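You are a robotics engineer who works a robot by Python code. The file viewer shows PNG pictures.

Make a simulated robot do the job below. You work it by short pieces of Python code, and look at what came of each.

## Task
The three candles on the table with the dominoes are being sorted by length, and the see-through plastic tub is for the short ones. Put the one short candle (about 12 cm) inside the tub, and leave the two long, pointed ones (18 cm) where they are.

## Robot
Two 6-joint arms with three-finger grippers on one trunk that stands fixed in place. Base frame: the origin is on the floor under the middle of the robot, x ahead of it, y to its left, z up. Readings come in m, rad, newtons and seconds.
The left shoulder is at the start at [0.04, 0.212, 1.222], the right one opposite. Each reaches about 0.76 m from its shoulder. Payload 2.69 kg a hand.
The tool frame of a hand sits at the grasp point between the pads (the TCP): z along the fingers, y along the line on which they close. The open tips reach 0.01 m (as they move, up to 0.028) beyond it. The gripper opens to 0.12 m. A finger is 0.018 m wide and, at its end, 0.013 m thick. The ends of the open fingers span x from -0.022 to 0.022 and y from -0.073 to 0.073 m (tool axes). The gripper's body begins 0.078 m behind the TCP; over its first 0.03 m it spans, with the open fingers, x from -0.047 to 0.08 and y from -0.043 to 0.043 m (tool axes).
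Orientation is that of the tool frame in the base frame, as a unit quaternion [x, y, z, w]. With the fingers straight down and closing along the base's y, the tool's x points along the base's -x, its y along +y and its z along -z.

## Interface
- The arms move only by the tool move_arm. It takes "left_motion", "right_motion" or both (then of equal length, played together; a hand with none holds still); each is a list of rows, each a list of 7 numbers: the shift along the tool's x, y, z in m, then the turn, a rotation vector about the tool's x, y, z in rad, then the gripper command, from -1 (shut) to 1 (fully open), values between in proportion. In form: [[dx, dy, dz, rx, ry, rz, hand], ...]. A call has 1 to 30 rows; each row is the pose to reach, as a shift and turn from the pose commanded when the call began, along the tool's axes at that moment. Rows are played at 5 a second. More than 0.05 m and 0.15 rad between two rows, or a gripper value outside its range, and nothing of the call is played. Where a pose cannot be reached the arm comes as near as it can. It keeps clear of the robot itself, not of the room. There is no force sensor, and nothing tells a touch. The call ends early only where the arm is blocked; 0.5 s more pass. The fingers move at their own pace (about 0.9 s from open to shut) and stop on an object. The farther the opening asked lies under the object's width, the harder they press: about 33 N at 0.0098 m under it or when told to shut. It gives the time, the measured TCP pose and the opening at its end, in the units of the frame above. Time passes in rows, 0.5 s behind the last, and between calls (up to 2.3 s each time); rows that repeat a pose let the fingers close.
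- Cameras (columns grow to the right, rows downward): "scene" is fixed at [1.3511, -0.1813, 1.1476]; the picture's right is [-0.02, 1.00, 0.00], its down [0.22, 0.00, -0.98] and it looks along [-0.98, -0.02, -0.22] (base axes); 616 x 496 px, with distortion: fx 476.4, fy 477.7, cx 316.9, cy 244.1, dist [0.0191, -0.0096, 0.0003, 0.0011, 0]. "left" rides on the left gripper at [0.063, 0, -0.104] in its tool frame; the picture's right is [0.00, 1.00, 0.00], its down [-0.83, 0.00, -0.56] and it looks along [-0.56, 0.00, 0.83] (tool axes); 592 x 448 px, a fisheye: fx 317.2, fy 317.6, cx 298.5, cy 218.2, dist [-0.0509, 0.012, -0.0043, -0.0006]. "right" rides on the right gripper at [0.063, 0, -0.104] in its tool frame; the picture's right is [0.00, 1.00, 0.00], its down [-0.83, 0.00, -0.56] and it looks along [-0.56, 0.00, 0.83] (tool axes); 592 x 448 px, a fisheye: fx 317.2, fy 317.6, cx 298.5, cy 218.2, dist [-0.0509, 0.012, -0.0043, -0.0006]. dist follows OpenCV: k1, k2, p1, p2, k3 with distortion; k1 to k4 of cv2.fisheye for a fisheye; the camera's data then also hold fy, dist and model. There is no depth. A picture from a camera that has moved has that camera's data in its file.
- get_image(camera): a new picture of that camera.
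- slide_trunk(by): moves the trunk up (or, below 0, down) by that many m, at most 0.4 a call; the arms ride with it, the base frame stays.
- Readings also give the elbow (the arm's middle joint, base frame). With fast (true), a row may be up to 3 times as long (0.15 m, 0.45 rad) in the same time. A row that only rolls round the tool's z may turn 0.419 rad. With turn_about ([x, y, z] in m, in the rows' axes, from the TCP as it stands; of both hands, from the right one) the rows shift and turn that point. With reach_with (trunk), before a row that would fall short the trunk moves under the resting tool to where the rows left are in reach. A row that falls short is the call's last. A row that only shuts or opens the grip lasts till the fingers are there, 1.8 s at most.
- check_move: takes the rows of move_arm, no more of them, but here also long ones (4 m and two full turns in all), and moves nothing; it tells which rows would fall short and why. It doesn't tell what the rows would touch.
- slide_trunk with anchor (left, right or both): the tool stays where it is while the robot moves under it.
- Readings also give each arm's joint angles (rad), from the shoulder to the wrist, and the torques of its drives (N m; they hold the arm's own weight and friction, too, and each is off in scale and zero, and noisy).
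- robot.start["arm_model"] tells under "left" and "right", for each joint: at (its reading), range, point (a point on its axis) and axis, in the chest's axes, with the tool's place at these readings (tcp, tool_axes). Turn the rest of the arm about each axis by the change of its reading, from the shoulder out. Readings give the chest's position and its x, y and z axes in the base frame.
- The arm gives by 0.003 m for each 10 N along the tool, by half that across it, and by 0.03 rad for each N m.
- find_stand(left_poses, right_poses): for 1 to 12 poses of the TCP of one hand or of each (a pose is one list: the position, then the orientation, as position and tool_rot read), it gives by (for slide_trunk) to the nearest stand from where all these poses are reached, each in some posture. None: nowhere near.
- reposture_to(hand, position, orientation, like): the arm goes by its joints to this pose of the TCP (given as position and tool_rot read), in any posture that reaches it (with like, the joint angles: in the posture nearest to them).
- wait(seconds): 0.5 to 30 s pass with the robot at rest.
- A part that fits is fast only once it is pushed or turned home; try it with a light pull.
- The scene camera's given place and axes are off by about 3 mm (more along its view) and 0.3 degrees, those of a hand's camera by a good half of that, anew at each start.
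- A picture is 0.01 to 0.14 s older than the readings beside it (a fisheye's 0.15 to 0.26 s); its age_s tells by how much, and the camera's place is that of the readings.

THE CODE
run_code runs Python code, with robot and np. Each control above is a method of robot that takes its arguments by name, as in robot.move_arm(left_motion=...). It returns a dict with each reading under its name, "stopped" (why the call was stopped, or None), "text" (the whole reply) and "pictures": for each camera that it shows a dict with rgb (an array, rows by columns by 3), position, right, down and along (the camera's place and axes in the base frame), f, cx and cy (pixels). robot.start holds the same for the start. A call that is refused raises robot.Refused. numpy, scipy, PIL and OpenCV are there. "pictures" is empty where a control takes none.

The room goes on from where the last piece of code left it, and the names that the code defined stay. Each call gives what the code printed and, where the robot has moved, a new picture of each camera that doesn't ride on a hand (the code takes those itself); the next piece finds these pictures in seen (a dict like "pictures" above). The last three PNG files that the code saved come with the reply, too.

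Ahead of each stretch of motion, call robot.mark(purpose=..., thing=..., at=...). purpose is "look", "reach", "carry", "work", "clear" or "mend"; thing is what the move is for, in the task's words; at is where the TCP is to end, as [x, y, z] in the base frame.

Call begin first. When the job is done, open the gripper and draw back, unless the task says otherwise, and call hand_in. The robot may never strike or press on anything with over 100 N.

Request:
begin()

```text
The code runs in /workdir/runs/start0.
time: 0.0
left_position: [0.5517, 0.2119, 0.9957]
left_tool_rot: [0.001, 1.0, 0.0, 0.0]
left_opening: 0.1199
left_joint angles: [1.199, 0.0, 0.0, 0.805, 0.0, -2.004, -0.002]
left_joint torques: [17.68, 0.11, -0.56, 3.85, -0.12, 0.11, -0.04]
left_elbow: [0.3235, 0.2102, 1.1413]
right_position: [0.307, -0.3286, 1.0913]
right_tool_rot: [0.0, 1.0, 0.0, 0.0]
right_opening: 0.1202
right_joint angles: [-0.209, 2.463, 0.0, 2.157, 2.272, -0.934, 0.447]
right_joint torques: [7.0, 4.09, 0.37, -2.66, 0.0, 0.0, -0.01]
right_elbow: [0.1171, -0.3965, 1.4366]
trunk travel left (down, up): [-0.35, 0.148]
chest position: [-0.0002, -0.0006, 1.2203]
chest axes: [[1.0, 0.0, -0.0002], [0.0, 1.0, 0.0001], [0.0002, -0.0001, 1.0]]
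at 0 s; pictures: scene
```

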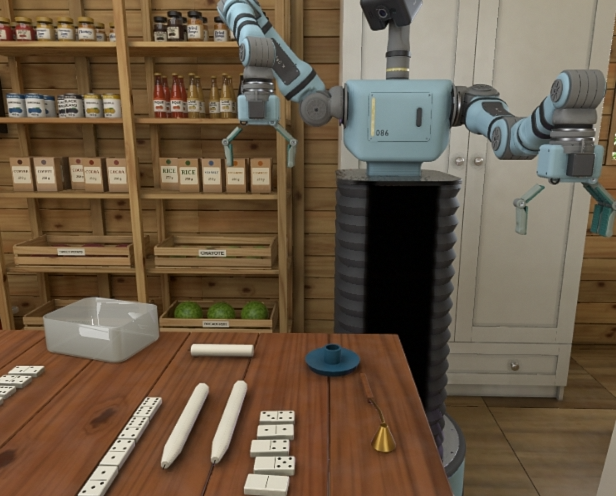

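```python
from PIL import Image
import cv2
print(robot.start.keys())
for k,v in robot.start.items():
    if k not in('pictures','text'): print(k,v)
P={}
for c in ['scene','left','right']:
    r=robot.get_image(camera=c)
    p=r['pictures'][c]; P[c]=p
    print(c,{k:v for k,v in p.items() if k!='rgb'})
im=Image.fromarray(P['scene']['rgb']).crop((0,270,450,496)).resize((1800,904),Image.LANCZOS); im.save('s.png')
Image.fromarray(P['left']['rgb']).resize((1184,896),Image.LANCZOS).save('l.png')
Image.fromarray(P['right']['rgb']).resize((1184,896),Image.LANCZOS).save('r.png')
```

```text
dict_keys(['stopped', 'text', 'time', 'left_position', 'left_tool_rot', 'left_opening', 'left_joint angles', 'left_joint torques', 'left_elbow', 'right_position', 'right_tool_rot', 'right_opening', 'right_joint angles', 'right_joint torques', 'right_elbow', 'trunk travel left (down, up)', 'chest position', 'chest axes', 'pictures', 'arm_model'])
stopped None
time 0.0
left_position [0.5517, 0.2119, 0.9957]
left_tool_rot [0.001, 1.0, 0.0, 0.0]
left_opening 0.1199
left_joint angles [1.199, 0.0, 0.0, 0.805, 0.0, -2.004, -0.002]
left_joint torques [17.68, 0.11, -0.56, 3.85, -0.12, 0.11, -0.04]
left_elbow [0.3235, 0.2102, 1.1413]
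right_position [0.307, -0.3286, 1.0913]
right_tool_rot [0.0, 1.0, 0.0, 0.0]
right_opening 0.1202
right_joint angles [-0.209, 2.463, 0.0, 2.157, 2.272, -0.934, 0.447]
right_joint torques [7.0, 4.09, 0.37, -2.66, 0.0, 0.0, -0.01]
right_elbow [0.1171, -0.3965, 1.4366]
trunk travel left (down, up) [-0.35, 0.148]
chest position [-0.0002, -0.0006, 1.2203]
chest axes [[1.0, 0.0, -0.0002], [0.0, 1.0, 0.0001], [0.0002, -0.0001, 1.0]]
arm_model {'left': {'at': [1.19991, -0.00017, 0.0, 0.8046, -0.0007, -2.00451, -0.00105], 'range': [[-1.15192, 2.96706], [-0.40143, 2.56563], [0.0, 0.0], [0.03491, 2.51327], [-2.86234, 2.86234], [-2.00713, 2.00713], [-3.00197, 3.00197]], 'point': [[0.0398, 0.1475, 0.0001], [0.0398, 0.2122, 0.0001], [0.1217, 0.2121, -0.0318], [0.323, 0.2121, -0.0803], [0.404, 0.2121, -0.0733], [0.5514, 0.2121, -0.005], [0.5514, 0.2121, -0.06]], 'axis': [[0.0, -1.0, 0.0001], [0.3623, 0.0001, 0.9321], [0.0, 0.0, 0.0], [-0.0002, -1.0, 0.0002], [-0.9074, 0.0001, -0.4204], [0.0001, -1.0, -0.0004], [-0.0002, -0.0004, 1.0]], 'slides': [False, False, False, False, False, False, False], 'tcp': [0.5514, 0.2122, -0.2254], 'tool_axes': [[-1.0, 0.0009, -0.0002], [0.0009, 1.0, 0.0004], [0.0002, 0.0004, -1.0]]}, 'right': {'at': [-0.20961, 2.46214, 0.0, 2.1574, 2.27172, -0.93462, 0.4475], 'range': [[-1.15192, 2.96706], [-0.40143, 2.56563], [0.0, 0.0], [0.03491, 2.51327], [-2.86234, 2.86234], [-2.00713, 2.00713], [-3.00197, 3.00197]], 'point': [[0.0398, -0.1473, 0.0001], [0.0398, -0.212, 0.0001], [0.054, -0.2672, 0.067], [0.1143, -0.3961, 0.2174], [0.1884, -0.3841, 0.1864], [0.3062, -0.3276, 0.0898], [0.3062, -0.3276, 0.0348]], 'axis': [[0.0, -1.0, 0.0001], [-0.9782, 0.0, 0.2079], [0.0, 0.0, 0.0], [0.1306, 0.7779, 0.6146], [0.7251, 0.3478, -0.5943], [0.4325, -0.9016, 0.0001], [-0.0002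, -0.0002, -1.0]], 'slides': [False, False, False, False, False, False, False], 'tcp': [0.3062, -0.3276, -0.1306], 'tool_axes': [[-1.0, 0.0002, 0.0002], [0.0002, 1.0, -0.0002], [-0.0002, -0.0002, -1.0]]}}
scene {'position': array([ 1.3511, -0.1813,  1.1476]), 'right': array([-0.022 ,  0.9998,  0.    ]), 'down': array([ 0.2207,  0.0049, -0.9753]), 'along': array([-0.9751, -0.0214, -0.2208]), 'f': 476.4, 'cx': 316.9, 'cy': 244.1, 'fy': 477.7, 'dist': array([ 0.0191, -0.0096,  0.0003,  0.0011,  0.    ]), 'model': 'radial', 'age_s': 0.084}
left {'position': array([0.4881, 0.2122, 1.1017]), 'right': array([0.0065, 1.    , 0.0021]), 'down': array([ 0.8309, -0.0065,  0.5563]), 'along': array([ 0.5563, -0.0019, -0.831 ]), 'f': 317.2, 'cx': 298.5, 'cy': 218.2, 'fy': 317.6, 'dist': array([-0.0509,  0.012 , -0.0043, -0.0006]), 'model': 'fisheye', 'age_s': 0.193}
right {'position': array([ 0.2431, -0.3287,  1.1962]), 'right': array([-0.0031,  1.    , -0.0012]), 'down': array([0.832 , 0.0033, 0.5549]), 'along': array([ 5.549e-01,  8.000e-04, -8.320e-01]), 'f': 317.2, 'cx': 298.5, 'cy': 218.2, 'fy': 317.6, 'dist': array([-0.0509,  0.012 , -0.0043, -0.0006]), 'model': 'fisheye', 'age_s': 0.22}
at 0 s; pictures: s.png, l.png, r.png
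```

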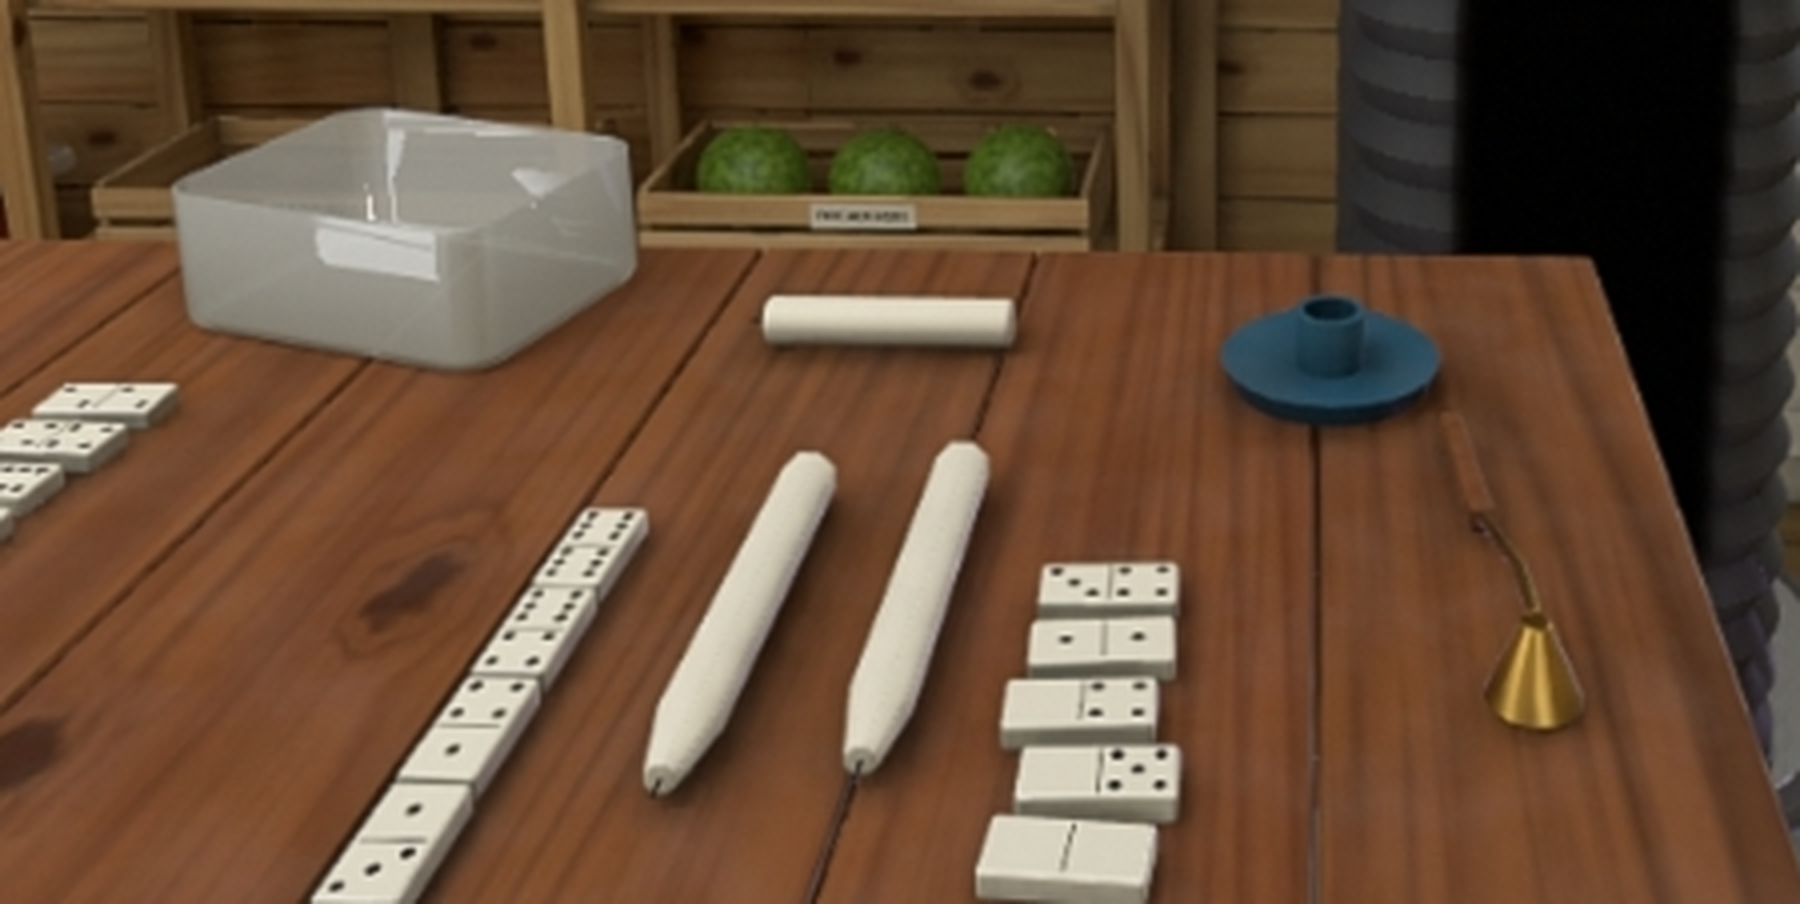

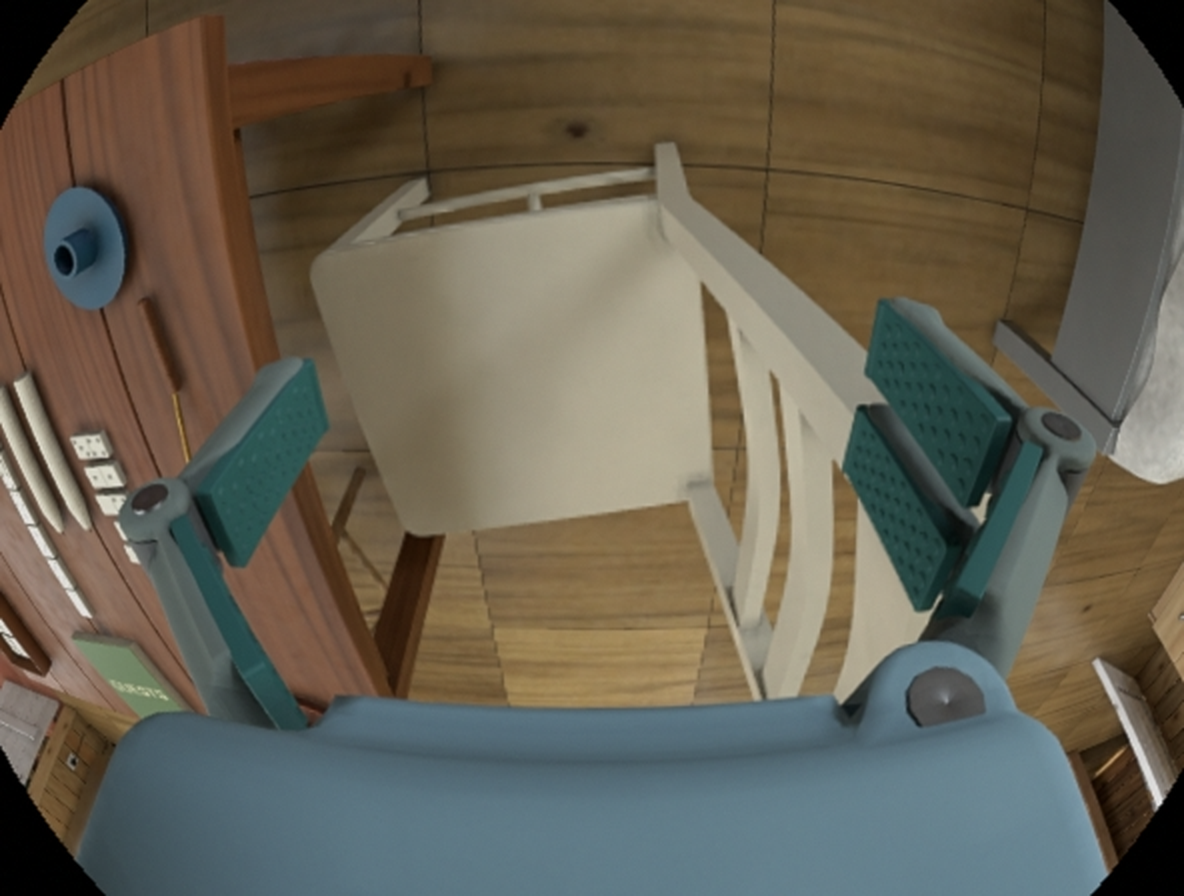

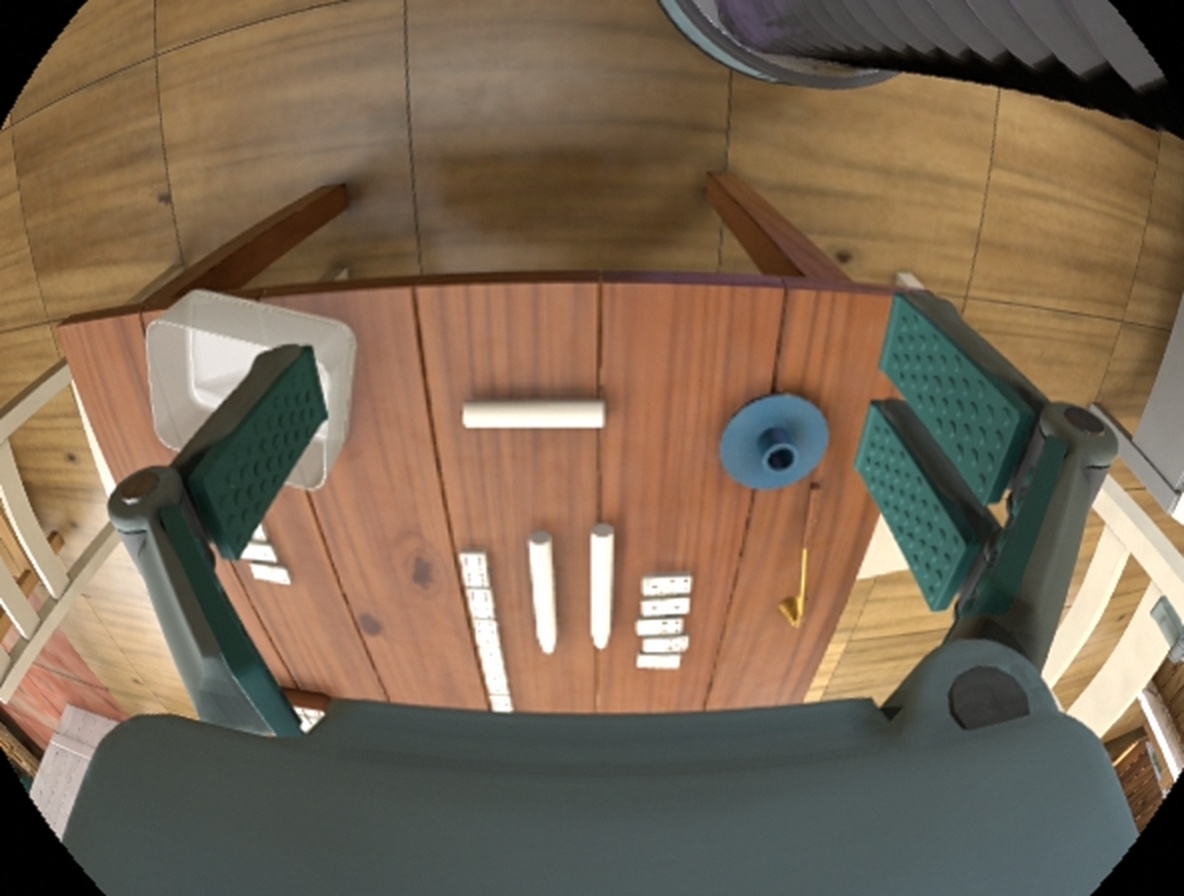

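```python
from scipy.spatial.transform import Rotation as R
def K(p): return np.array([[p['f'],0,p['cx']],[0,p['fy'],p['cy']],[0,0,1.]])
def ray(p,u,v):
    pt=np.array([[[u,v]]],float)
    if p['model']=='fisheye': n=cv2.fisheye.undistortPoints(pt,K(p),np.array(p['dist'],float))[0,0]
    else: n=cv2.undistortPoints(pt,K(p),np.array(p['dist'],float))[0,0]
    d=n[0]*np.array(p['right'])+n[1]*np.array(p['down'])+np.array(p['along'])
    return np.array(p['position']),d/np.linalg.norm(d)
def proj(p,X):
    X=np.atleast_2d(X)-p['position']
    c=np.stack([X@p['right'],X@p['down'],X@p['along']],1)
    if p['model']=='fisheye': return cv2.fisheye.projectPoints(c[None],np.zeros(3),np.zeros(3),K(p),np.array(p['dist'],float))[0][0]
    return cv2.projectPoints(c,np.zeros(3),np.zeros(3),K(p),np.array(p['dist'],float))[0][:,0]
def tri(*rs):
    A=np.zeros((3,3));b=np.zeros(3)
    for o,d in rs:
        M=np.eye(3)-np.outer(d,d);A+=M;b+=M@o
    X=np.linalg.solve(A,b)
    return X,[round(float(np.linalg.norm(np.cross(X-o,d))),4) for o,d in rs]
def onz(r,z):
    o,d=r; return o+d*(z-o[2])/d[2]
def crop(p,box,s,name):
    Image.fromarray(p['rgb']).crop(box).resize(((box[2]-box[0])*s,(box[3]-box[1])*s),Image.BICUBIC).save(name)
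crop(P['scene'],(30,280,280,390),7,'s.png')
crop(P['right'],(50,120,330,280),6,'r.png')
crop(P['right'],(210,230,420,370),7,'r2.png')
```

```text
at 0 s; pictures: s.png, r.png, r2.png
```

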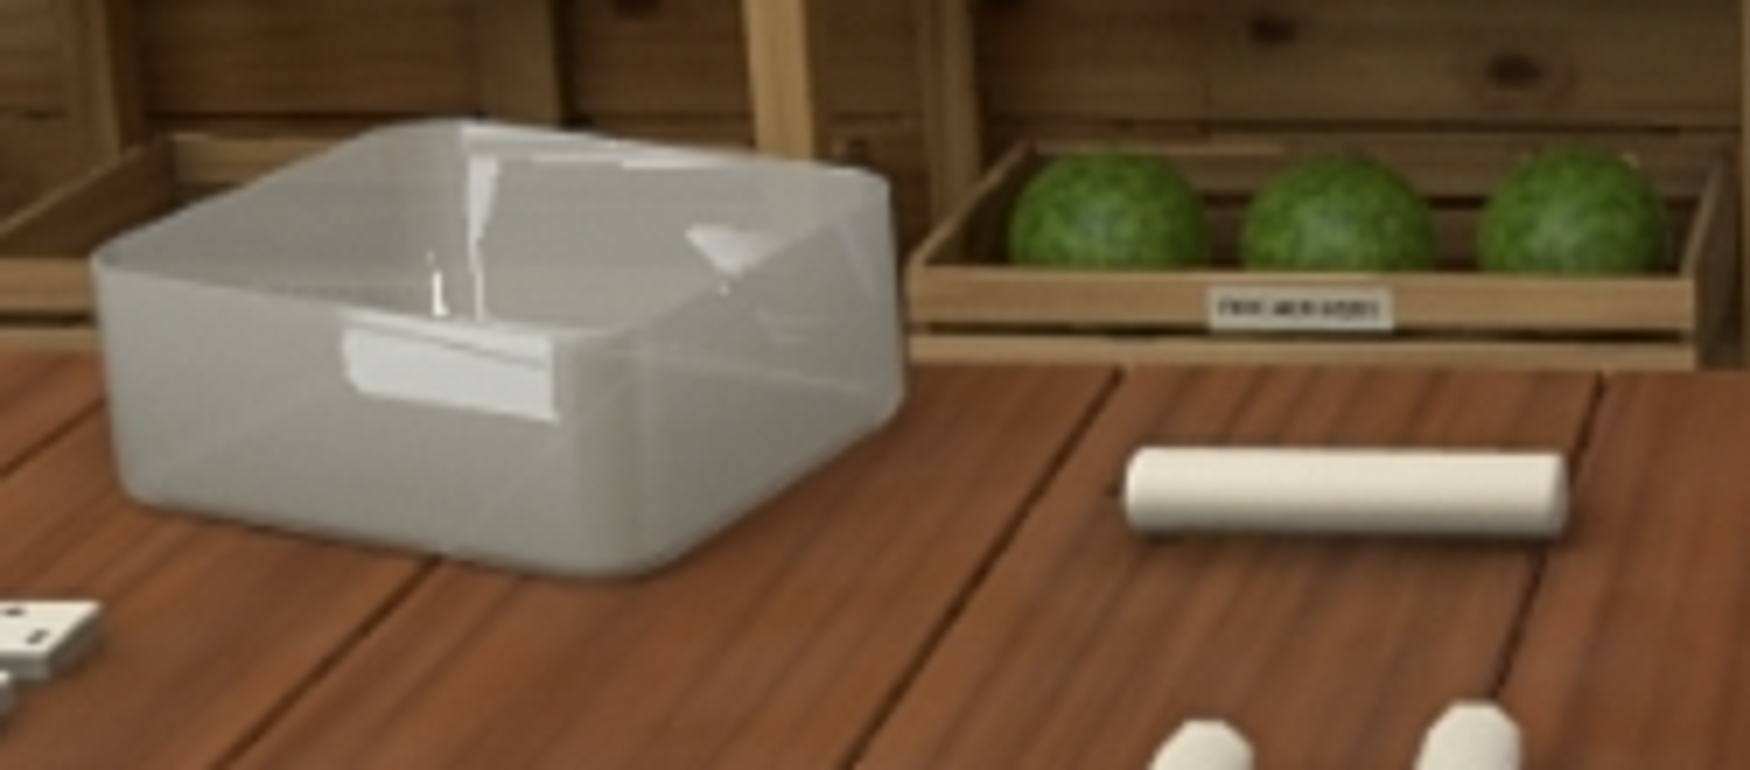

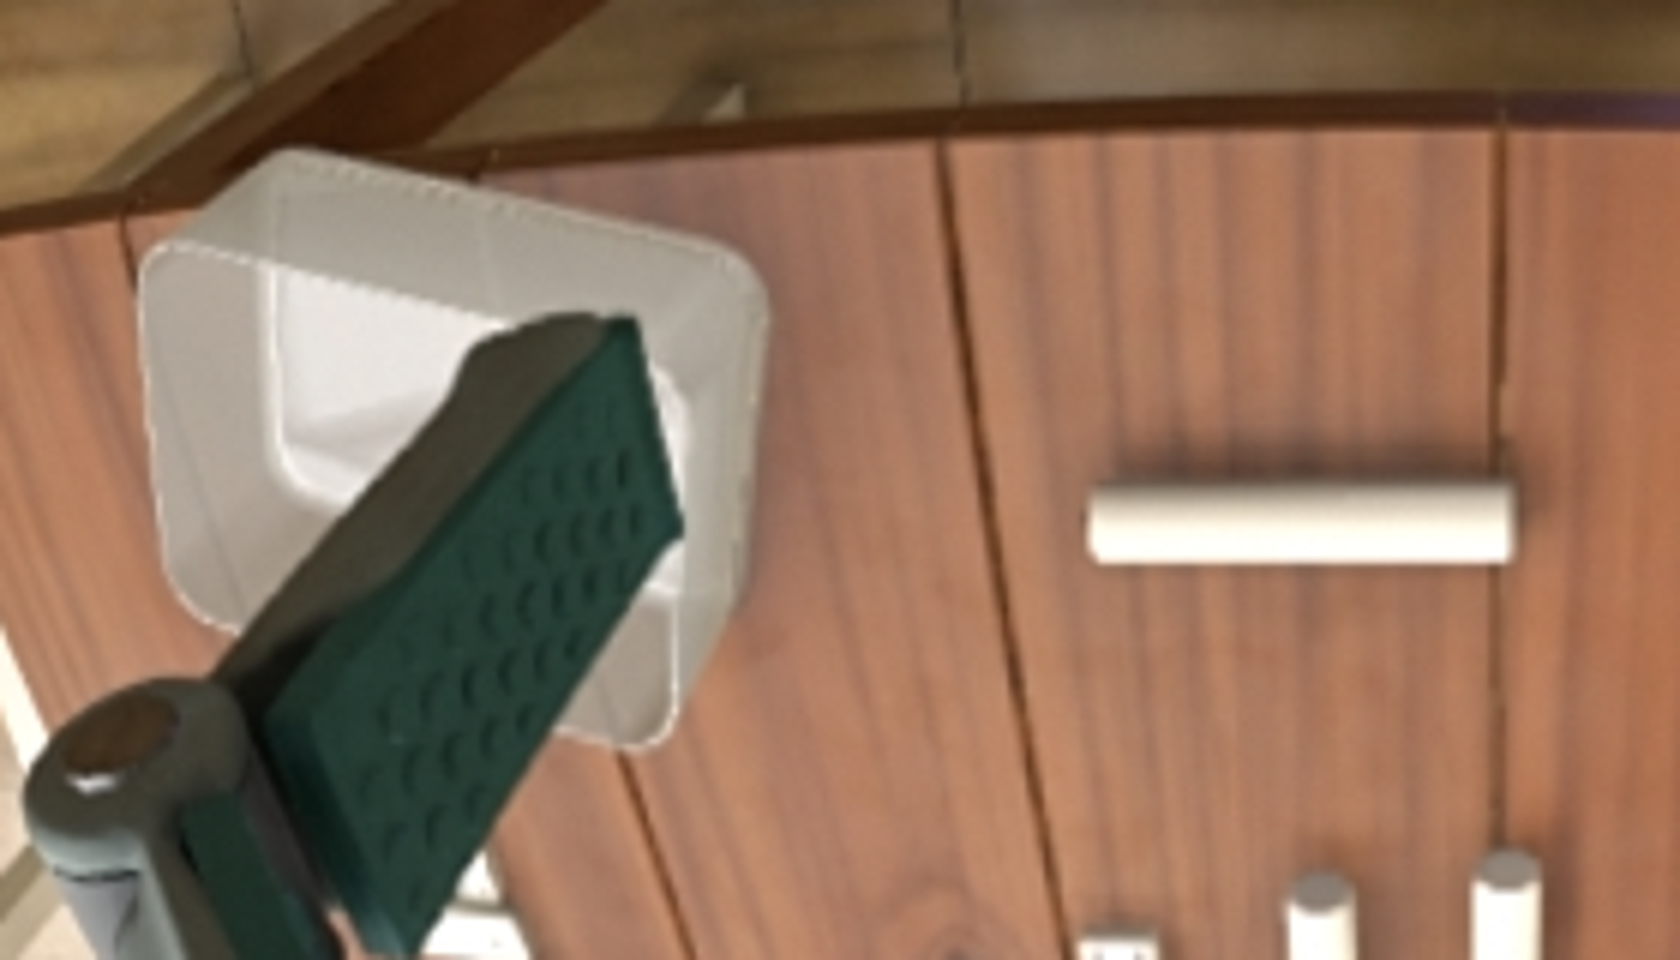

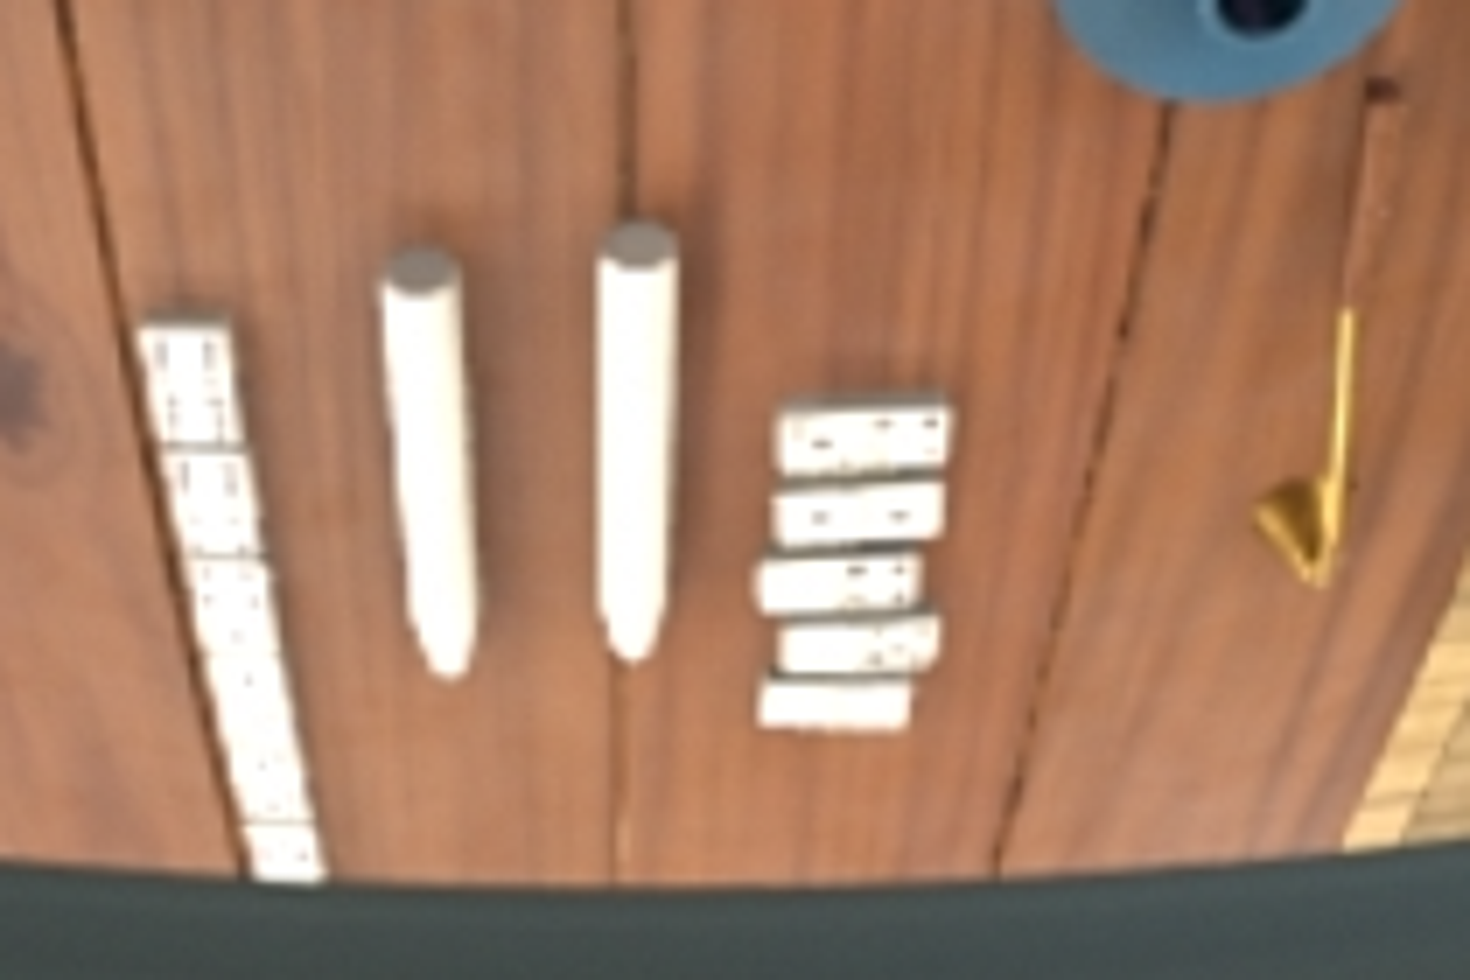

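```python
S=lambda u,v: ray(P['scene'],30+u/7-.5,280+v/7-.5)
S4=lambda u,v: ray(P['scene'],u/4-.5,270+v/4-.5)
Rr=lambda u,v: ray(P['right'],50+u/6-.5,120+v/6-.5)
R2=lambda u,v: ray(P['right'],210+u/7-.5,230+v/7-.5)
np.set_printoptions(precision=4,suppress=True)
print('endA',tri(S(1128,491),Rr(1092,522)))
print('endB',tri(S(1562,496),Rr(1514,520)))
print('seam edge1',tri(S(1120,368),Rr(940,140)))
print('seam edge2',tri(S(1602,372),Rr(1501,128)))
print('dom pip',tri(S4(1066,639),R2(820,517)),tri(S4(1138,636),R2(899,515)))
print('long tips',tri(S4(660,778),R2(450,672)),tri(S4(861,760),R2(633,655)))
print('long ends',tri(S4(809,474),R2(420,270)),tri(S4(963,464),R2(639,245)))
print('holder',tri(S4(1330,307),ray(P['right'],779/2-.5,458/2-.5)))
print('rim corners')
print(tri(S(420,122),Rr(160,255)))
print(tri(S(100,258),Rr(190,610)))
print(tri(S(600,335),Rr(655,742)))
print(tri(S(880,178),Rr(675,385)))
```

```text
endA (array([ 0.516 , -0.44  ,  0.7523]), [0.0003, 0.0003])
endB (array([ 0.5157, -0.3223,  0.7517]), [0.0006, 0.0006])
seam edge1 (array([ 0.4061, -0.4737,  0.7403]), [0.0003, 0.0003])
seam edge2 (array([ 0.4063, -0.3268,  0.7404]), [0.0001, 0.0001])
dom pip (array([ 0.7598, -0.2663,  0.7493]), [0.0009, 0.0009]) (array([ 0.7588, -0.2417,  0.75  ]), [0.0013, 0.0013])
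long tips (array([ 0.8369, -0.3831,  0.7519]), [0.0014, 0.0014]) (array([ 0.827 , -0.3228,  0.7514]), [0.0013, 0.0013])
long ends (array([ 0.6543, -0.383 ,  0.7513]), [0.0003, 0.0003]) (array([ 0.6447, -0.3229,  0.751 ]), [0.0008, 0.0008])
holder (array([ 0.5448, -0.1734,  0.7744]), [0.002, 0.002])
rim corners
(array([ 0.3927, -0.687 ,  0.8123]), [0.0011, 0.0011])
(array([ 0.5061, -0.7196,  0.8136]), [0.0003, 0.0003])
(array([ 0.5513, -0.5632,  0.811 ]), [0.0, 0.0])
(array([ 0.4396, -0.5292,  0.8126]), [0.0011, 0.0011])
at 0 s; pictures: none, as the robot has not moved
```

```python
from scipy.optimize import least_squares
rimS=[(92,260),(150,230),(250,185),(370,130),(440,118),(520,124),(700,150),(860,167),(888,182),(800,235),(700,293),(620,330),(560,334),(400,312),(200,283)]
rimR=[(140,275),(175,243),(260,260),(400,295),(500,322),(145,380),(155,500),(170,585),(215,625),(570,735),(640,748),(675,715),(678,620),(688,420),(665,372)]
botS=[(125,492),(170,510),(300,535),(450,560),(590,578),(650,568),(750,505),(850,440),(903,405)]
botR=[(290,147),(400,168),(550,200),(700,238),(750,262),(768,305),(760,430),(748,560)]
def sd(pts,cx,cy,a,hl,hw,r):
    L=np.array([np.sin(a),np.cos(a)]);W=np.array([np.cos(a),-np.sin(a)])
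    q=np.abs(np.stack([(pts[:,:2]-[cx,cy])@L,(pts[:,:2]-[cx,cy])@W],1))-[hl-r,hw-r]
    return np.linalg.norm(np.maximum(q,0),axis=1)+np.minimum(q.max(1),0)-r
def res(x):
    cx,cy,a,hl,hw,r,z,t=x
    A=np.array([onz(S(*p),z) for p in rimS]+[onz(Rr(*p),z) for p in rimR])
    B=np.array([onz(S(*p),.742) for p in botS]+[onz(Rr(*p),.742) for p in botR])
    return np.r_[sd(A,cx,cy,a,hl,hw,r),sd(B,cx,cy,a,hl-t,hw-t,r)]
f=least_squares(res,[.472,-.625,.28,.09,.065,.02,.812,.005],loss='soft_l1',f_scale=.002);print(f.x,np.abs(f.fun).max(),f.fun.std())
tub=f.x
crop(P['scene'],(490,130,616,250),8,'s.png')
crop(P['scene'],(200,60,320,180),8,'s2.png')
Image.fromarray(P['scene']['rgb']).resize((1232,992),Image.LANCZOS).save('s3.png')
AM=robot.start['arm_model']['right']
def fk(q,dz=0,AM=AM):
    Rm=np.eye(3);t=np.zeros(3);pts=[]
    for i in range(7):
        ax=np.array(AM['axis'][i]);p=np.array(AM['point'][i]);pts.append(Rm@p+t)
        if np.linalg.norm(ax)<.5: continue
        Ri=R.from_rotvec(ax/np.linalg.norm(ax)*(q[i]-AM['at'][i])).as_matrix()
        t=t+Rm@(p-Ri@p);Rm=Rm@Ri
    c=np.array([0,-.0006,1.2203+dz])
    return Rm@np.array(AM['tcp'])+t+c, Rm@np.array(AM['tool_axes']).T, np.array(pts)+c
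for q4 in [0.035,.2,.4,.6,.8,1]:
    q=list(AM['at']);q[3]=q4;p=fk(q)[2];print(q4,np.linalg.norm(p[5]-p[1]))
L2=lambda u,v: ray(P['left'],u/2-.5,v/2-.5)
for n,uv in dict(seat1=(315,262),seat2=(410,530),seat3=(660,200),seat4=(705,490)).items(): print(n,onz(L2(*uv),.45))
print('foot',onz(L2(666,146),0))
for z in (.8,.9,.95): print('post',z,onz(L2(850,420),z),onz(L2(860,600),z))
```

```text
[ 0.4706 -0.6261  0.2854  0.0891  0.0644  0.0159  0.8123  0.0023] 0.002756178283609672 0.0012886798010554883
0.035 0.5327797941907296
0.2 0.534793842052568
0.4 0.5324082239517164
0.6 0.5247582550529473
0.8 0.5119228420381571
1 0.49403471962579654
seat1 [ 0.68   -0.1124  0.45  ]
seat2 [ 1.082  -0.0603  0.45  ]
seat3 [0.629  0.2769 0.45  ]
seat4 [1.0095 0.3523 0.45  ]
foot [0.6266 0.33   0.    ]
post 0.8 [0.6787 0.3625 0.8   ] [0.8438 0.4145 0.8   ]
post 0.9 [0.6156 0.3127 0.9   ] [0.7259 0.3475 0.9   ]
post 0.95 [0.584  0.2878 0.95  ] [0.667  0.3139 0.95  ]
at 0 s; pictures: s.png, s2.png, s3.png
```

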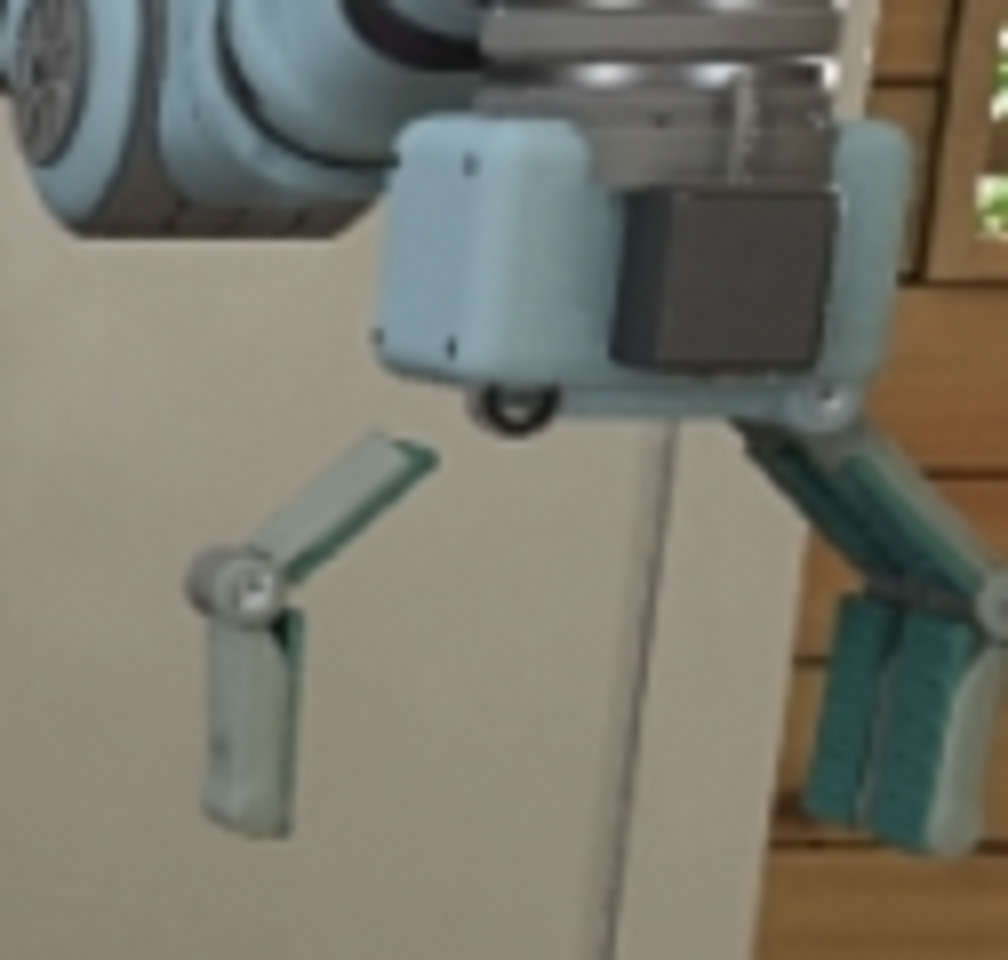

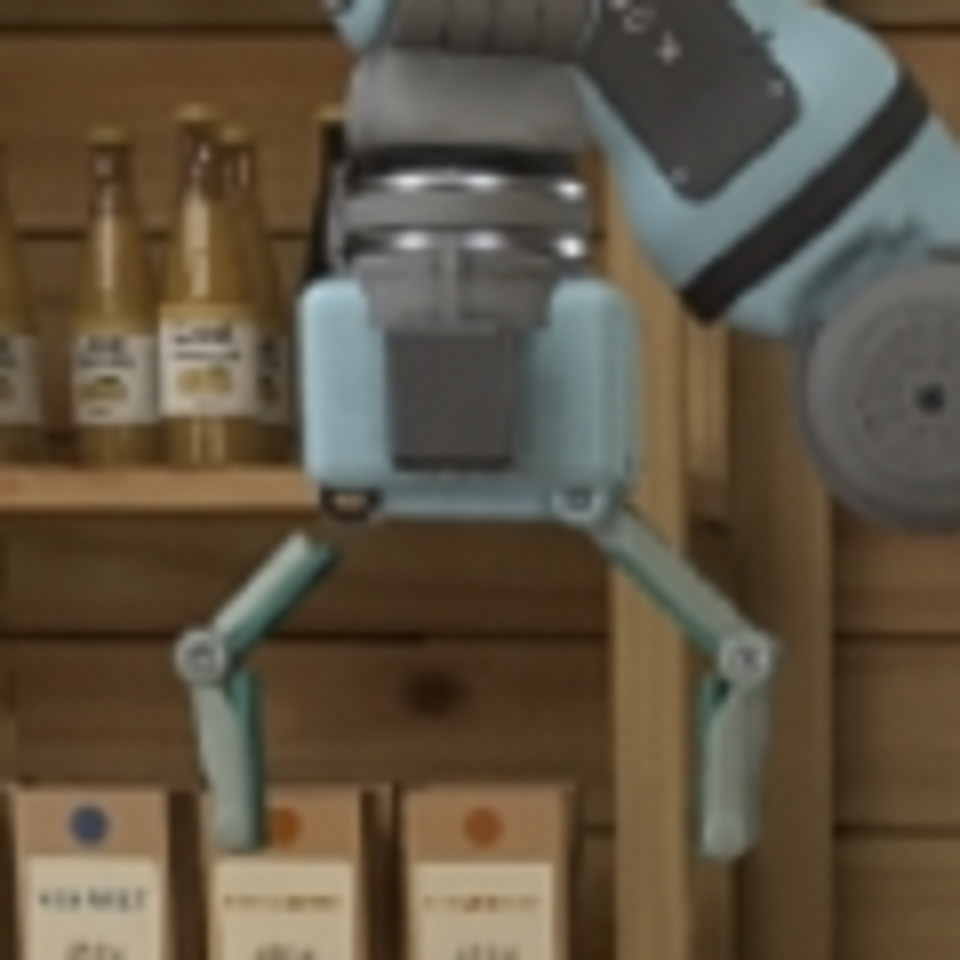

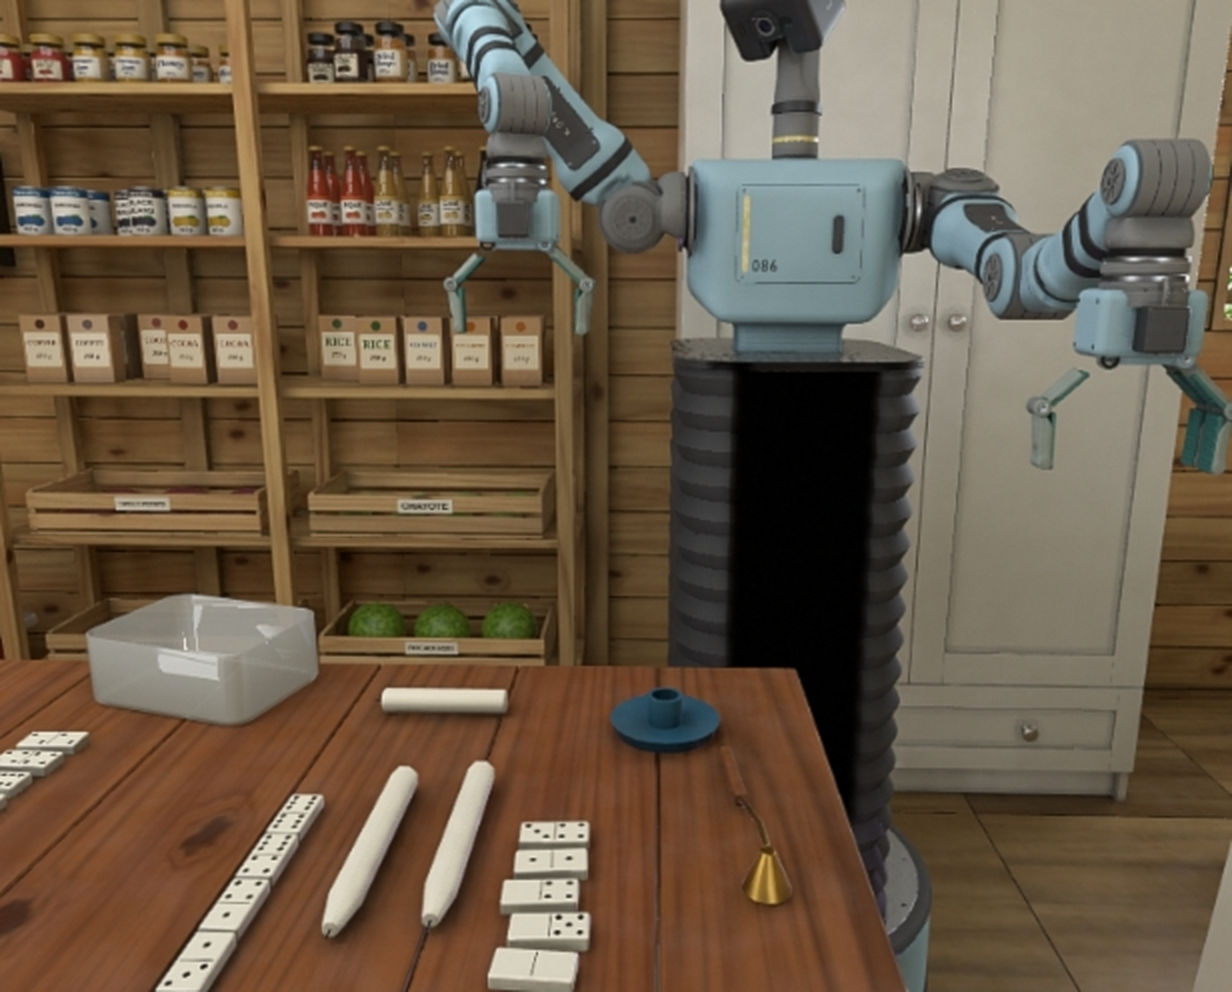

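```python
rng=np.array(AM['range']);idx=[0,1,3,4,5,6]
def ik(p,Rm,dz,q0):
    def r(x):
        q=np.zeros(7);q[idx]=x;a,b,_=fk(q,dz)
        return np.r_[a-p,.2*R.from_matrix(b@Rm.T).as_rotvec()]
    f=least_squares(r,np.clip(np.array(q0)[idx],rng[idx,0]+1e-4,rng[idx,1]-1e-4),bounds=(rng[idx,0],rng[idx,1]))
    q=np.zeros(7);q[idx]=f.x;return q,np.linalg.norm(f.fun)
def allik(p,Rm,dz):
    out=[];g=np.random.default_rng(0)
    for i in range(40):
        q,e=ik(p,Rm,dz,g.uniform(rng[:,0],rng[:,1]+1e-9))
        if e<1e-3 and not any(np.abs(q-o).max()<.05 for o in out): out.append(q)
    return out
def ori(yaw,roll,sgn=1):
    # candle axis L (yaw from +y toward +x); fingers lean outward (toward +W) by roll
    L=np.array([np.sin(yaw),np.cos(yaw),0]);W=np.array([np.cos(yaw),-np.sin(yaw),0])
    z=np.sin(roll)*W-np.cos(roll)*np.array([0,0,1.]);x=sgn*L
    return np.stack([x,np.cross(z,x),z],1)
def handpts(w):
    k=w/2+.013;dz=np.sqrt(.06**2-(k-.031)**2);kz=-.085+dz;tip=kz+.053
    pts=[]
    for sg in(-1,1):
        for x in(-.022,0,.022):
            for t in np.linspace(0,1,12):
                pts.append([x,sg*(.031+(k-.031)*t+.008),-.085+dz*t])
                pts.append([x,sg*(k+.007*(1-t)),kz+.053*t])
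    for x in np.linspace(-.047,.08,10):
        for y in np.linspace(-.043,.043,7): pts.append([x,y,-.078])
    return np.array(pts)
def wallclear(X):
    d=np.abs(sd(X,*tub[:3],tub[3]-.001,tub[4]-.001,tub[5]))-.001
    return np.hypot(d,np.maximum(X[:,2]-tub[6],0)).min()
Lt=np.array([np.sin(tub[2]),np.cos(tub[2]),0]);Wt=np.array([np.cos(tub[2]),-np.sin(tub[2]),0]);Ct=np.array([tub[0],tub[1],0])
Sh=np.array([.04,-.2126,1.0203]);best=[]
for s in(0,.01):
  for dy in np.radians([-8,0,8,16]):
    for roll in np.radians(np.arange(14,30,2)):
      for u in(0,.005,.01,.015):
        for v in np.arange(-.005,.03,.005):
            Rm=ori(tub[2]+dy,roll);C=Ct+u*Lt+v*Wt+[0,0,.762]
            T=C+s*Rm[:,0]-.0195*Rm[:,2]
            reach=np.linalg.norm(T-.2204*Rm[:,2]-Sh)
            if reach>.526: continue
            H=T+handpts(.036)@Rm.T
            cc=wallclear(C+np.array([[a,b,0] for a in(-.062,.062) for b in(-.011,.011)])@Rm.T)
            best.append((min(wallclear(H),cc),wallclear(H),cc,s,np.degrees(dy),np.degrees(roll),u,v,reach,H[:,2].min()))
best.sort(reverse=True)
print(np.array(best[:10]));print(np.array([b for b in best if b[5]<20.1][:8]))
for sg in(1,-1):
    print('sgn',sg)
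    print(np.array(allik(np.array([.516,-.375,.7715]),ori(0,0,sg),-.2)))
    Rm=ori(tub[2],np.radians(20),sg);print(np.array(allik(Ct+.02*Lt+.005*Wt+[0,0,.762]-.0195*Rm[:,2],Rm,-.2)))
```

```text
[[ 0.014   0.014   0.0151  0.01    0.     22.      0.01    0.015   0.5229
   0.7425]
 [ 0.014   0.014   0.0201  0.01    0.     22.      0.005   0.015   0.5254
   0.7425]
 [ 0.0119  0.0119  0.0143  0.      8.     22.      0.01    0.015   0.5224
   0.7425]
 [ 0.0119  0.0119  0.0193  0.      8.     22.      0.005   0.015   0.5249
   0.7425]
 [ 0.0118  0.0118  0.0151  0.01    0.     20.      0.01    0.01    0.5252
   0.7434]
 [ 0.0113  0.0113  0.0143  0.01    8.     22.      0.01    0.015   0.5189
   0.7425]
 [ 0.0113  0.0113  0.0243  0.01    8.     22.      0.      0.015   0.5237
   0.7425]
 [ 0.0113  0.0113  0.0193  0.01    8.     22.      0.005   0.015   0.5213
   0.7425]
 [ 0.0112  0.0112  0.0251  0.01    0.     24.      0.      0.015   0.5215
   0.7416]
 [ 0.0112  0.0112  0.0151  0.      0.     24.      0.01    0.015   0.5215
   0.7416]]
[[ 0.0118  0.0118  0.0151  0.01    0.     20.      0.01    0.01    0.5252
   0.7434]
 [ 0.0109  0.0109  0.0197  0.01   16.     20.      0.005   0.01    0.5223
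   0.7434]
 [ 0.0109  0.0109  0.0247  0.01   16.     20.      0.      0.01    0.5246
   0.7434]
 [ 0.0109  0.0109  0.0147  0.01   16.     20.      0.01    0.01    0.52
   0.7434]
 [ 0.0108  0.0108  0.0143  0.01    8.     20.      0.01    0.01    0.5217
   0.7434]
 [ 0.0108  0.0108  0.0193  0.01    8.     20.      0.005   0.01    0.524
   0.7434]
 [ 0.0101  0.0118  0.0101  0.01    0.     20.      0.015   0.01    0.5227
   0.7434]
 [ 0.0098  0.0098  0.0101  0.01    0.     18.      0.015   0.005   0.5251
   0.7443]]
sgn 1
[[ 1.085   0.3577  0.      0.8973  0.1811 -2.0026  1.328 ]]
[[ 1.0428  0.8462  0.      0.6688 -2.614   1.5216 -1.9279]
 [ 1.0424  0.8464  0.      0.6697  0.528  -1.5221  1.214 ]]
sgn -1
[[ 1.0854  0.3577  0.      0.8963  0.1809 -2.0021 -1.8138]]
[[ 1.0434  0.8462  0.      0.6683  0.5273 -1.5216 -1.9283]
 [ 1.0438  0.846   0.      0.6674 -2.6146  1.5212  1.213 ]]
at 0 s; pictures: none, as the robot has not moved
```

```python
q0=np.array(AM['at']);qg=[1.085,.358,0,.897,.18,-1.9,1.33]
G=np.array([.516,-.372,.7715])
Rp=ori(tub[2],np.radians(22));Cp=Ct+.007*Lt+.014*Wt+[0,0,.7645];Tp=Cp+.009*Rp[:,0]-.0195*Rp[:,2]
print(Tp)
for dz in(-.16,-.18,-.2):
    print('dz',dz)
    print(' grasp',*ik(G,ori(0,0),dz,qg))
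    for h,ro in((.03,0),(.03,4),(.08,6),(.08,10),(.10,12)):
        print(' hover',h,ro,*ik(G+[0,0,h],ori(0,np.radians(ro)),dz,qg))
    print(' over tub',*ik(Tp+[0,0,.09],Rp,dz,qg))
    print(' place',*ik(Tp,Rp,dz,qg))
Rh=ori(0,np.radians(10));H=G+[0,0,.08]-0*Rh[:,2]
qh,e=ik(H,Rh,-.18,qg)
for t in np.linspace(0,1,9):
    p,Rm,pts=fk(q0+(qh-q0)*t);print(round(t,2),p,Rm[:,2],pts[3])
```

```text
[ 0.4816 -0.6127  0.7826]
dz -0.16
 grasp [ 1.0187  0.3465  0.      0.8641  0.1897 -1.9044  1.3353] 5.717726921386438e-13
 hover 0.03 0 [ 1.0635  0.3512  0.      0.9005  0.1836 -1.9842  1.3353] 3.52339918352485e-07
 hover 0.03 4 [ 0.9886  0.3737  0.      1.0473  0.2449 -1.9891  1.3698] 9.838358668901447e-08
 hover 0.08 6 [ 1.1269  0.3784  0.      0.9502  0.2261 -2.0071  1.3382] 0.01728684142233088
 hover 0.08 10 [ 1.0114  0.4188  0.      1.1644  0.3295 -2.0071  1.4   ] 0.015993518106091825
 hover 0.1 12 [ 1.0201  0.4401  0.      1.2082  0.3705 -2.0071  1.4152] 0.02263812168930934
 over tub [ 1.2013  0.8483  0.      0.6313  0.4478 -1.5831  1.1801] 4.630297947382576e-12
 place [ 1.0264  0.8248  0.      0.5314  0.5464 -1.3491  1.1566] 3.0032693939332086e-12
dz -0.18
 grasp [ 1.0473  0.35    0.      0.8908  0.1863 -1.9588  1.3358] 1.194947257827729e-07
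 hover 0.03 0 [ 1.121   0.3501  0.      0.8622  0.1668 -2.0071  1.3233] 0.003683364608496022
 hover 0.03 4 [ 1.0459  0.3735  0.      1.0069  0.232  -2.0071  1.3561] 0.005536962116027657
 hover 0.08 6 [ 1.2309  0.3669  0.      0.8241  0.1795 -2.0071  1.3076] 0.022982231297441525
 hover 0.08 10 [ 1.0968  0.4099  0.      1.0686  0.2977 -2.0071  1.3683] 0.024436406558561212
 hover 0.1 12 [ 1.1192  0.4244  0.      1.0907  0.3243 -2.0071  1.3739] 0.0308966952849802
 over tub [ 1.2696  0.8434  0.      0.6126  0.4029 -1.618   1.1675] 2.1748533209022825e-10
 place [ 1.0431  0.8364  0.      0.5841  0.5384 -1.4123  1.1759] 3.2513547078003605e-14
dz -0.2
 grasp [ 1.0819  0.3521  0.      0.9053  0.1799 -2.0071  1.3338] 0.00020397770663762996
 hover 0.03 0 [ 1.2053  0.3448  0.      0.7672  0.1358 -2.0071  1.3026] 0.0093458774151069
 hover 0.03 4 [ 1.1289  0.3676  0.      0.9137  0.2026 -2.0071  1.3311] 0.013049159439519792
 hover 0.08 6 [ 1.3353  0.3563  0.      0.6996  0.1329 -2.0071  1.2827] 0.026434222135484797
 hover 0.08 10 [ 1.2278  0.3874  0.      0.8981  0.226  -2.0071  1.3205] 0.03082258106152194
 hover 0.1 12 [ 1.2917  0.3877  0.      0.8517  0.2149 -2.0071  1.3073] 0.03645160761705173
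 over tub [ 1.3488  0.8349  0.      0.5776  0.3483 -1.6442  1.1499] 7.079812968491849e-09
 place [ 1.0744  0.8444  0.      0.6164  0.5224 -1.4682  1.1858] 2.5437240012847447e-09
0.0 [ 0.3062 -0.3282  1.0897] [-0.0002 -0.0002 -1.    ] [ 0.1143 -0.3967  1.4377]
0.12 [ 0.3489 -0.3893  1.1206] [ 0.2211 -0.0198 -0.975 ] [ 0.0755 -0.4485  1.3928]
0.25 [ 0.3774 -0.4549  1.1391] [ 0.3927 -0.0641 -0.9174] [ 0.0547 -0.4849  1.3312]
0.38 [ 0.3964 -0.5138  1.1369] [ 0.493  -0.1147 -0.8624] [ 0.0566 -0.5035  1.2624]
0.5 [ 0.4146 -0.5526  1.1125] [ 0.5228 -0.1457 -0.8399] [ 0.0817 -0.503   1.1968]
0.62 [ 0.4398 -0.5598  1.0739] [ 0.4963 -0.136  -0.8575] [ 0.1263 -0.4836  1.1445]
0.75 [ 0.4735 -0.5299  1.0366] [ 0.4265 -0.0846 -0.9005] [ 0.1828 -0.4463  1.1128]
0.88 [ 0.5094 -0.4664  1.0161] [ 0.3209 -0.0169 -0.947 ] [ 0.2414 -0.3938  1.1057]
1.0 [ 0.5364 -0.3801  1.0221] [ 0.1887  0.0221 -0.9818] [ 0.2916 -0.3295  1.1224]
at 0 s; pictures: none, as the robot has not moved
```

```python
H=np.array([.516,-.372,.96]);Rh=ori(0,0)
qh,e=ik(H,Rh,0,qg);print(qh,e)
print('place',*ik(Tp,Rp,-.15,qg))
robot.mark(purpose='reach',thing='short candle',at=G.tolist())
try:
    r=robot.reposture_to(hand='right',position=H.tolist(),orientation=R.from_matrix(Rh).as_quat().tolist(),like=qh.tolist())
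    print(r['text'])
    p1=robot.get_image(camera='right')['pictures']['right']
    Image.fromarray(p1['rgb']).resize((1184,896),Image.LANCZOS).save('r.png')
except robot.Refused as ex: print('refused',ex)
```

```text
[ 1.0609  0.3511  0.      0.8992  0.1841 -1.9805  1.3354] 7.686914516927761e-08
place [ 1.0255  0.8176  0.      0.4942  0.5468 -1.3134  1.1422] 1.1488167469790614e-10
time: 3.5
left_position: [0.5519, 0.2119, 0.9955]
left_tool_rot: [0.0, 1.0, 0.0, 0.0]
left_opening: 0.1199
left_joint angles: [1.203, 0.0, 0.0, 0.801, 0.0, -2.004, 0.0]
left_joint torques: [17.54, 0.7, -0.62, 4.09, -0.17, 0.07, -0.08]
left_elbow: [0.3235, 0.2102, 1.1413]
right_position: [0.5168, -0.372, 0.9605]
right_tool_rot: [0.706, 0.708, 0.0, 0.002]
right_opening: 0.1202
right_joint angles: [1.056, 0.353, 0.0, 0.904, 0.185, -1.979, 1.333]
right_joint torques: [16.14, 1.44, 0.22, 5.21, -0.13, 0.11, -0.04]
right_elbow: [0.2938, -0.3141, 1.1069]
trunk travel left (down, up): [-0.35, 0.148]
chest position: [0.0001, -0.0001, 1.2224]
chest axes: [[1.0, 0.0, -0.0002], [0.0, 1.0, 0.0001], [0.0002, -0.0001, 1.0]]
at 4 s; pictures: scene, r.png
```

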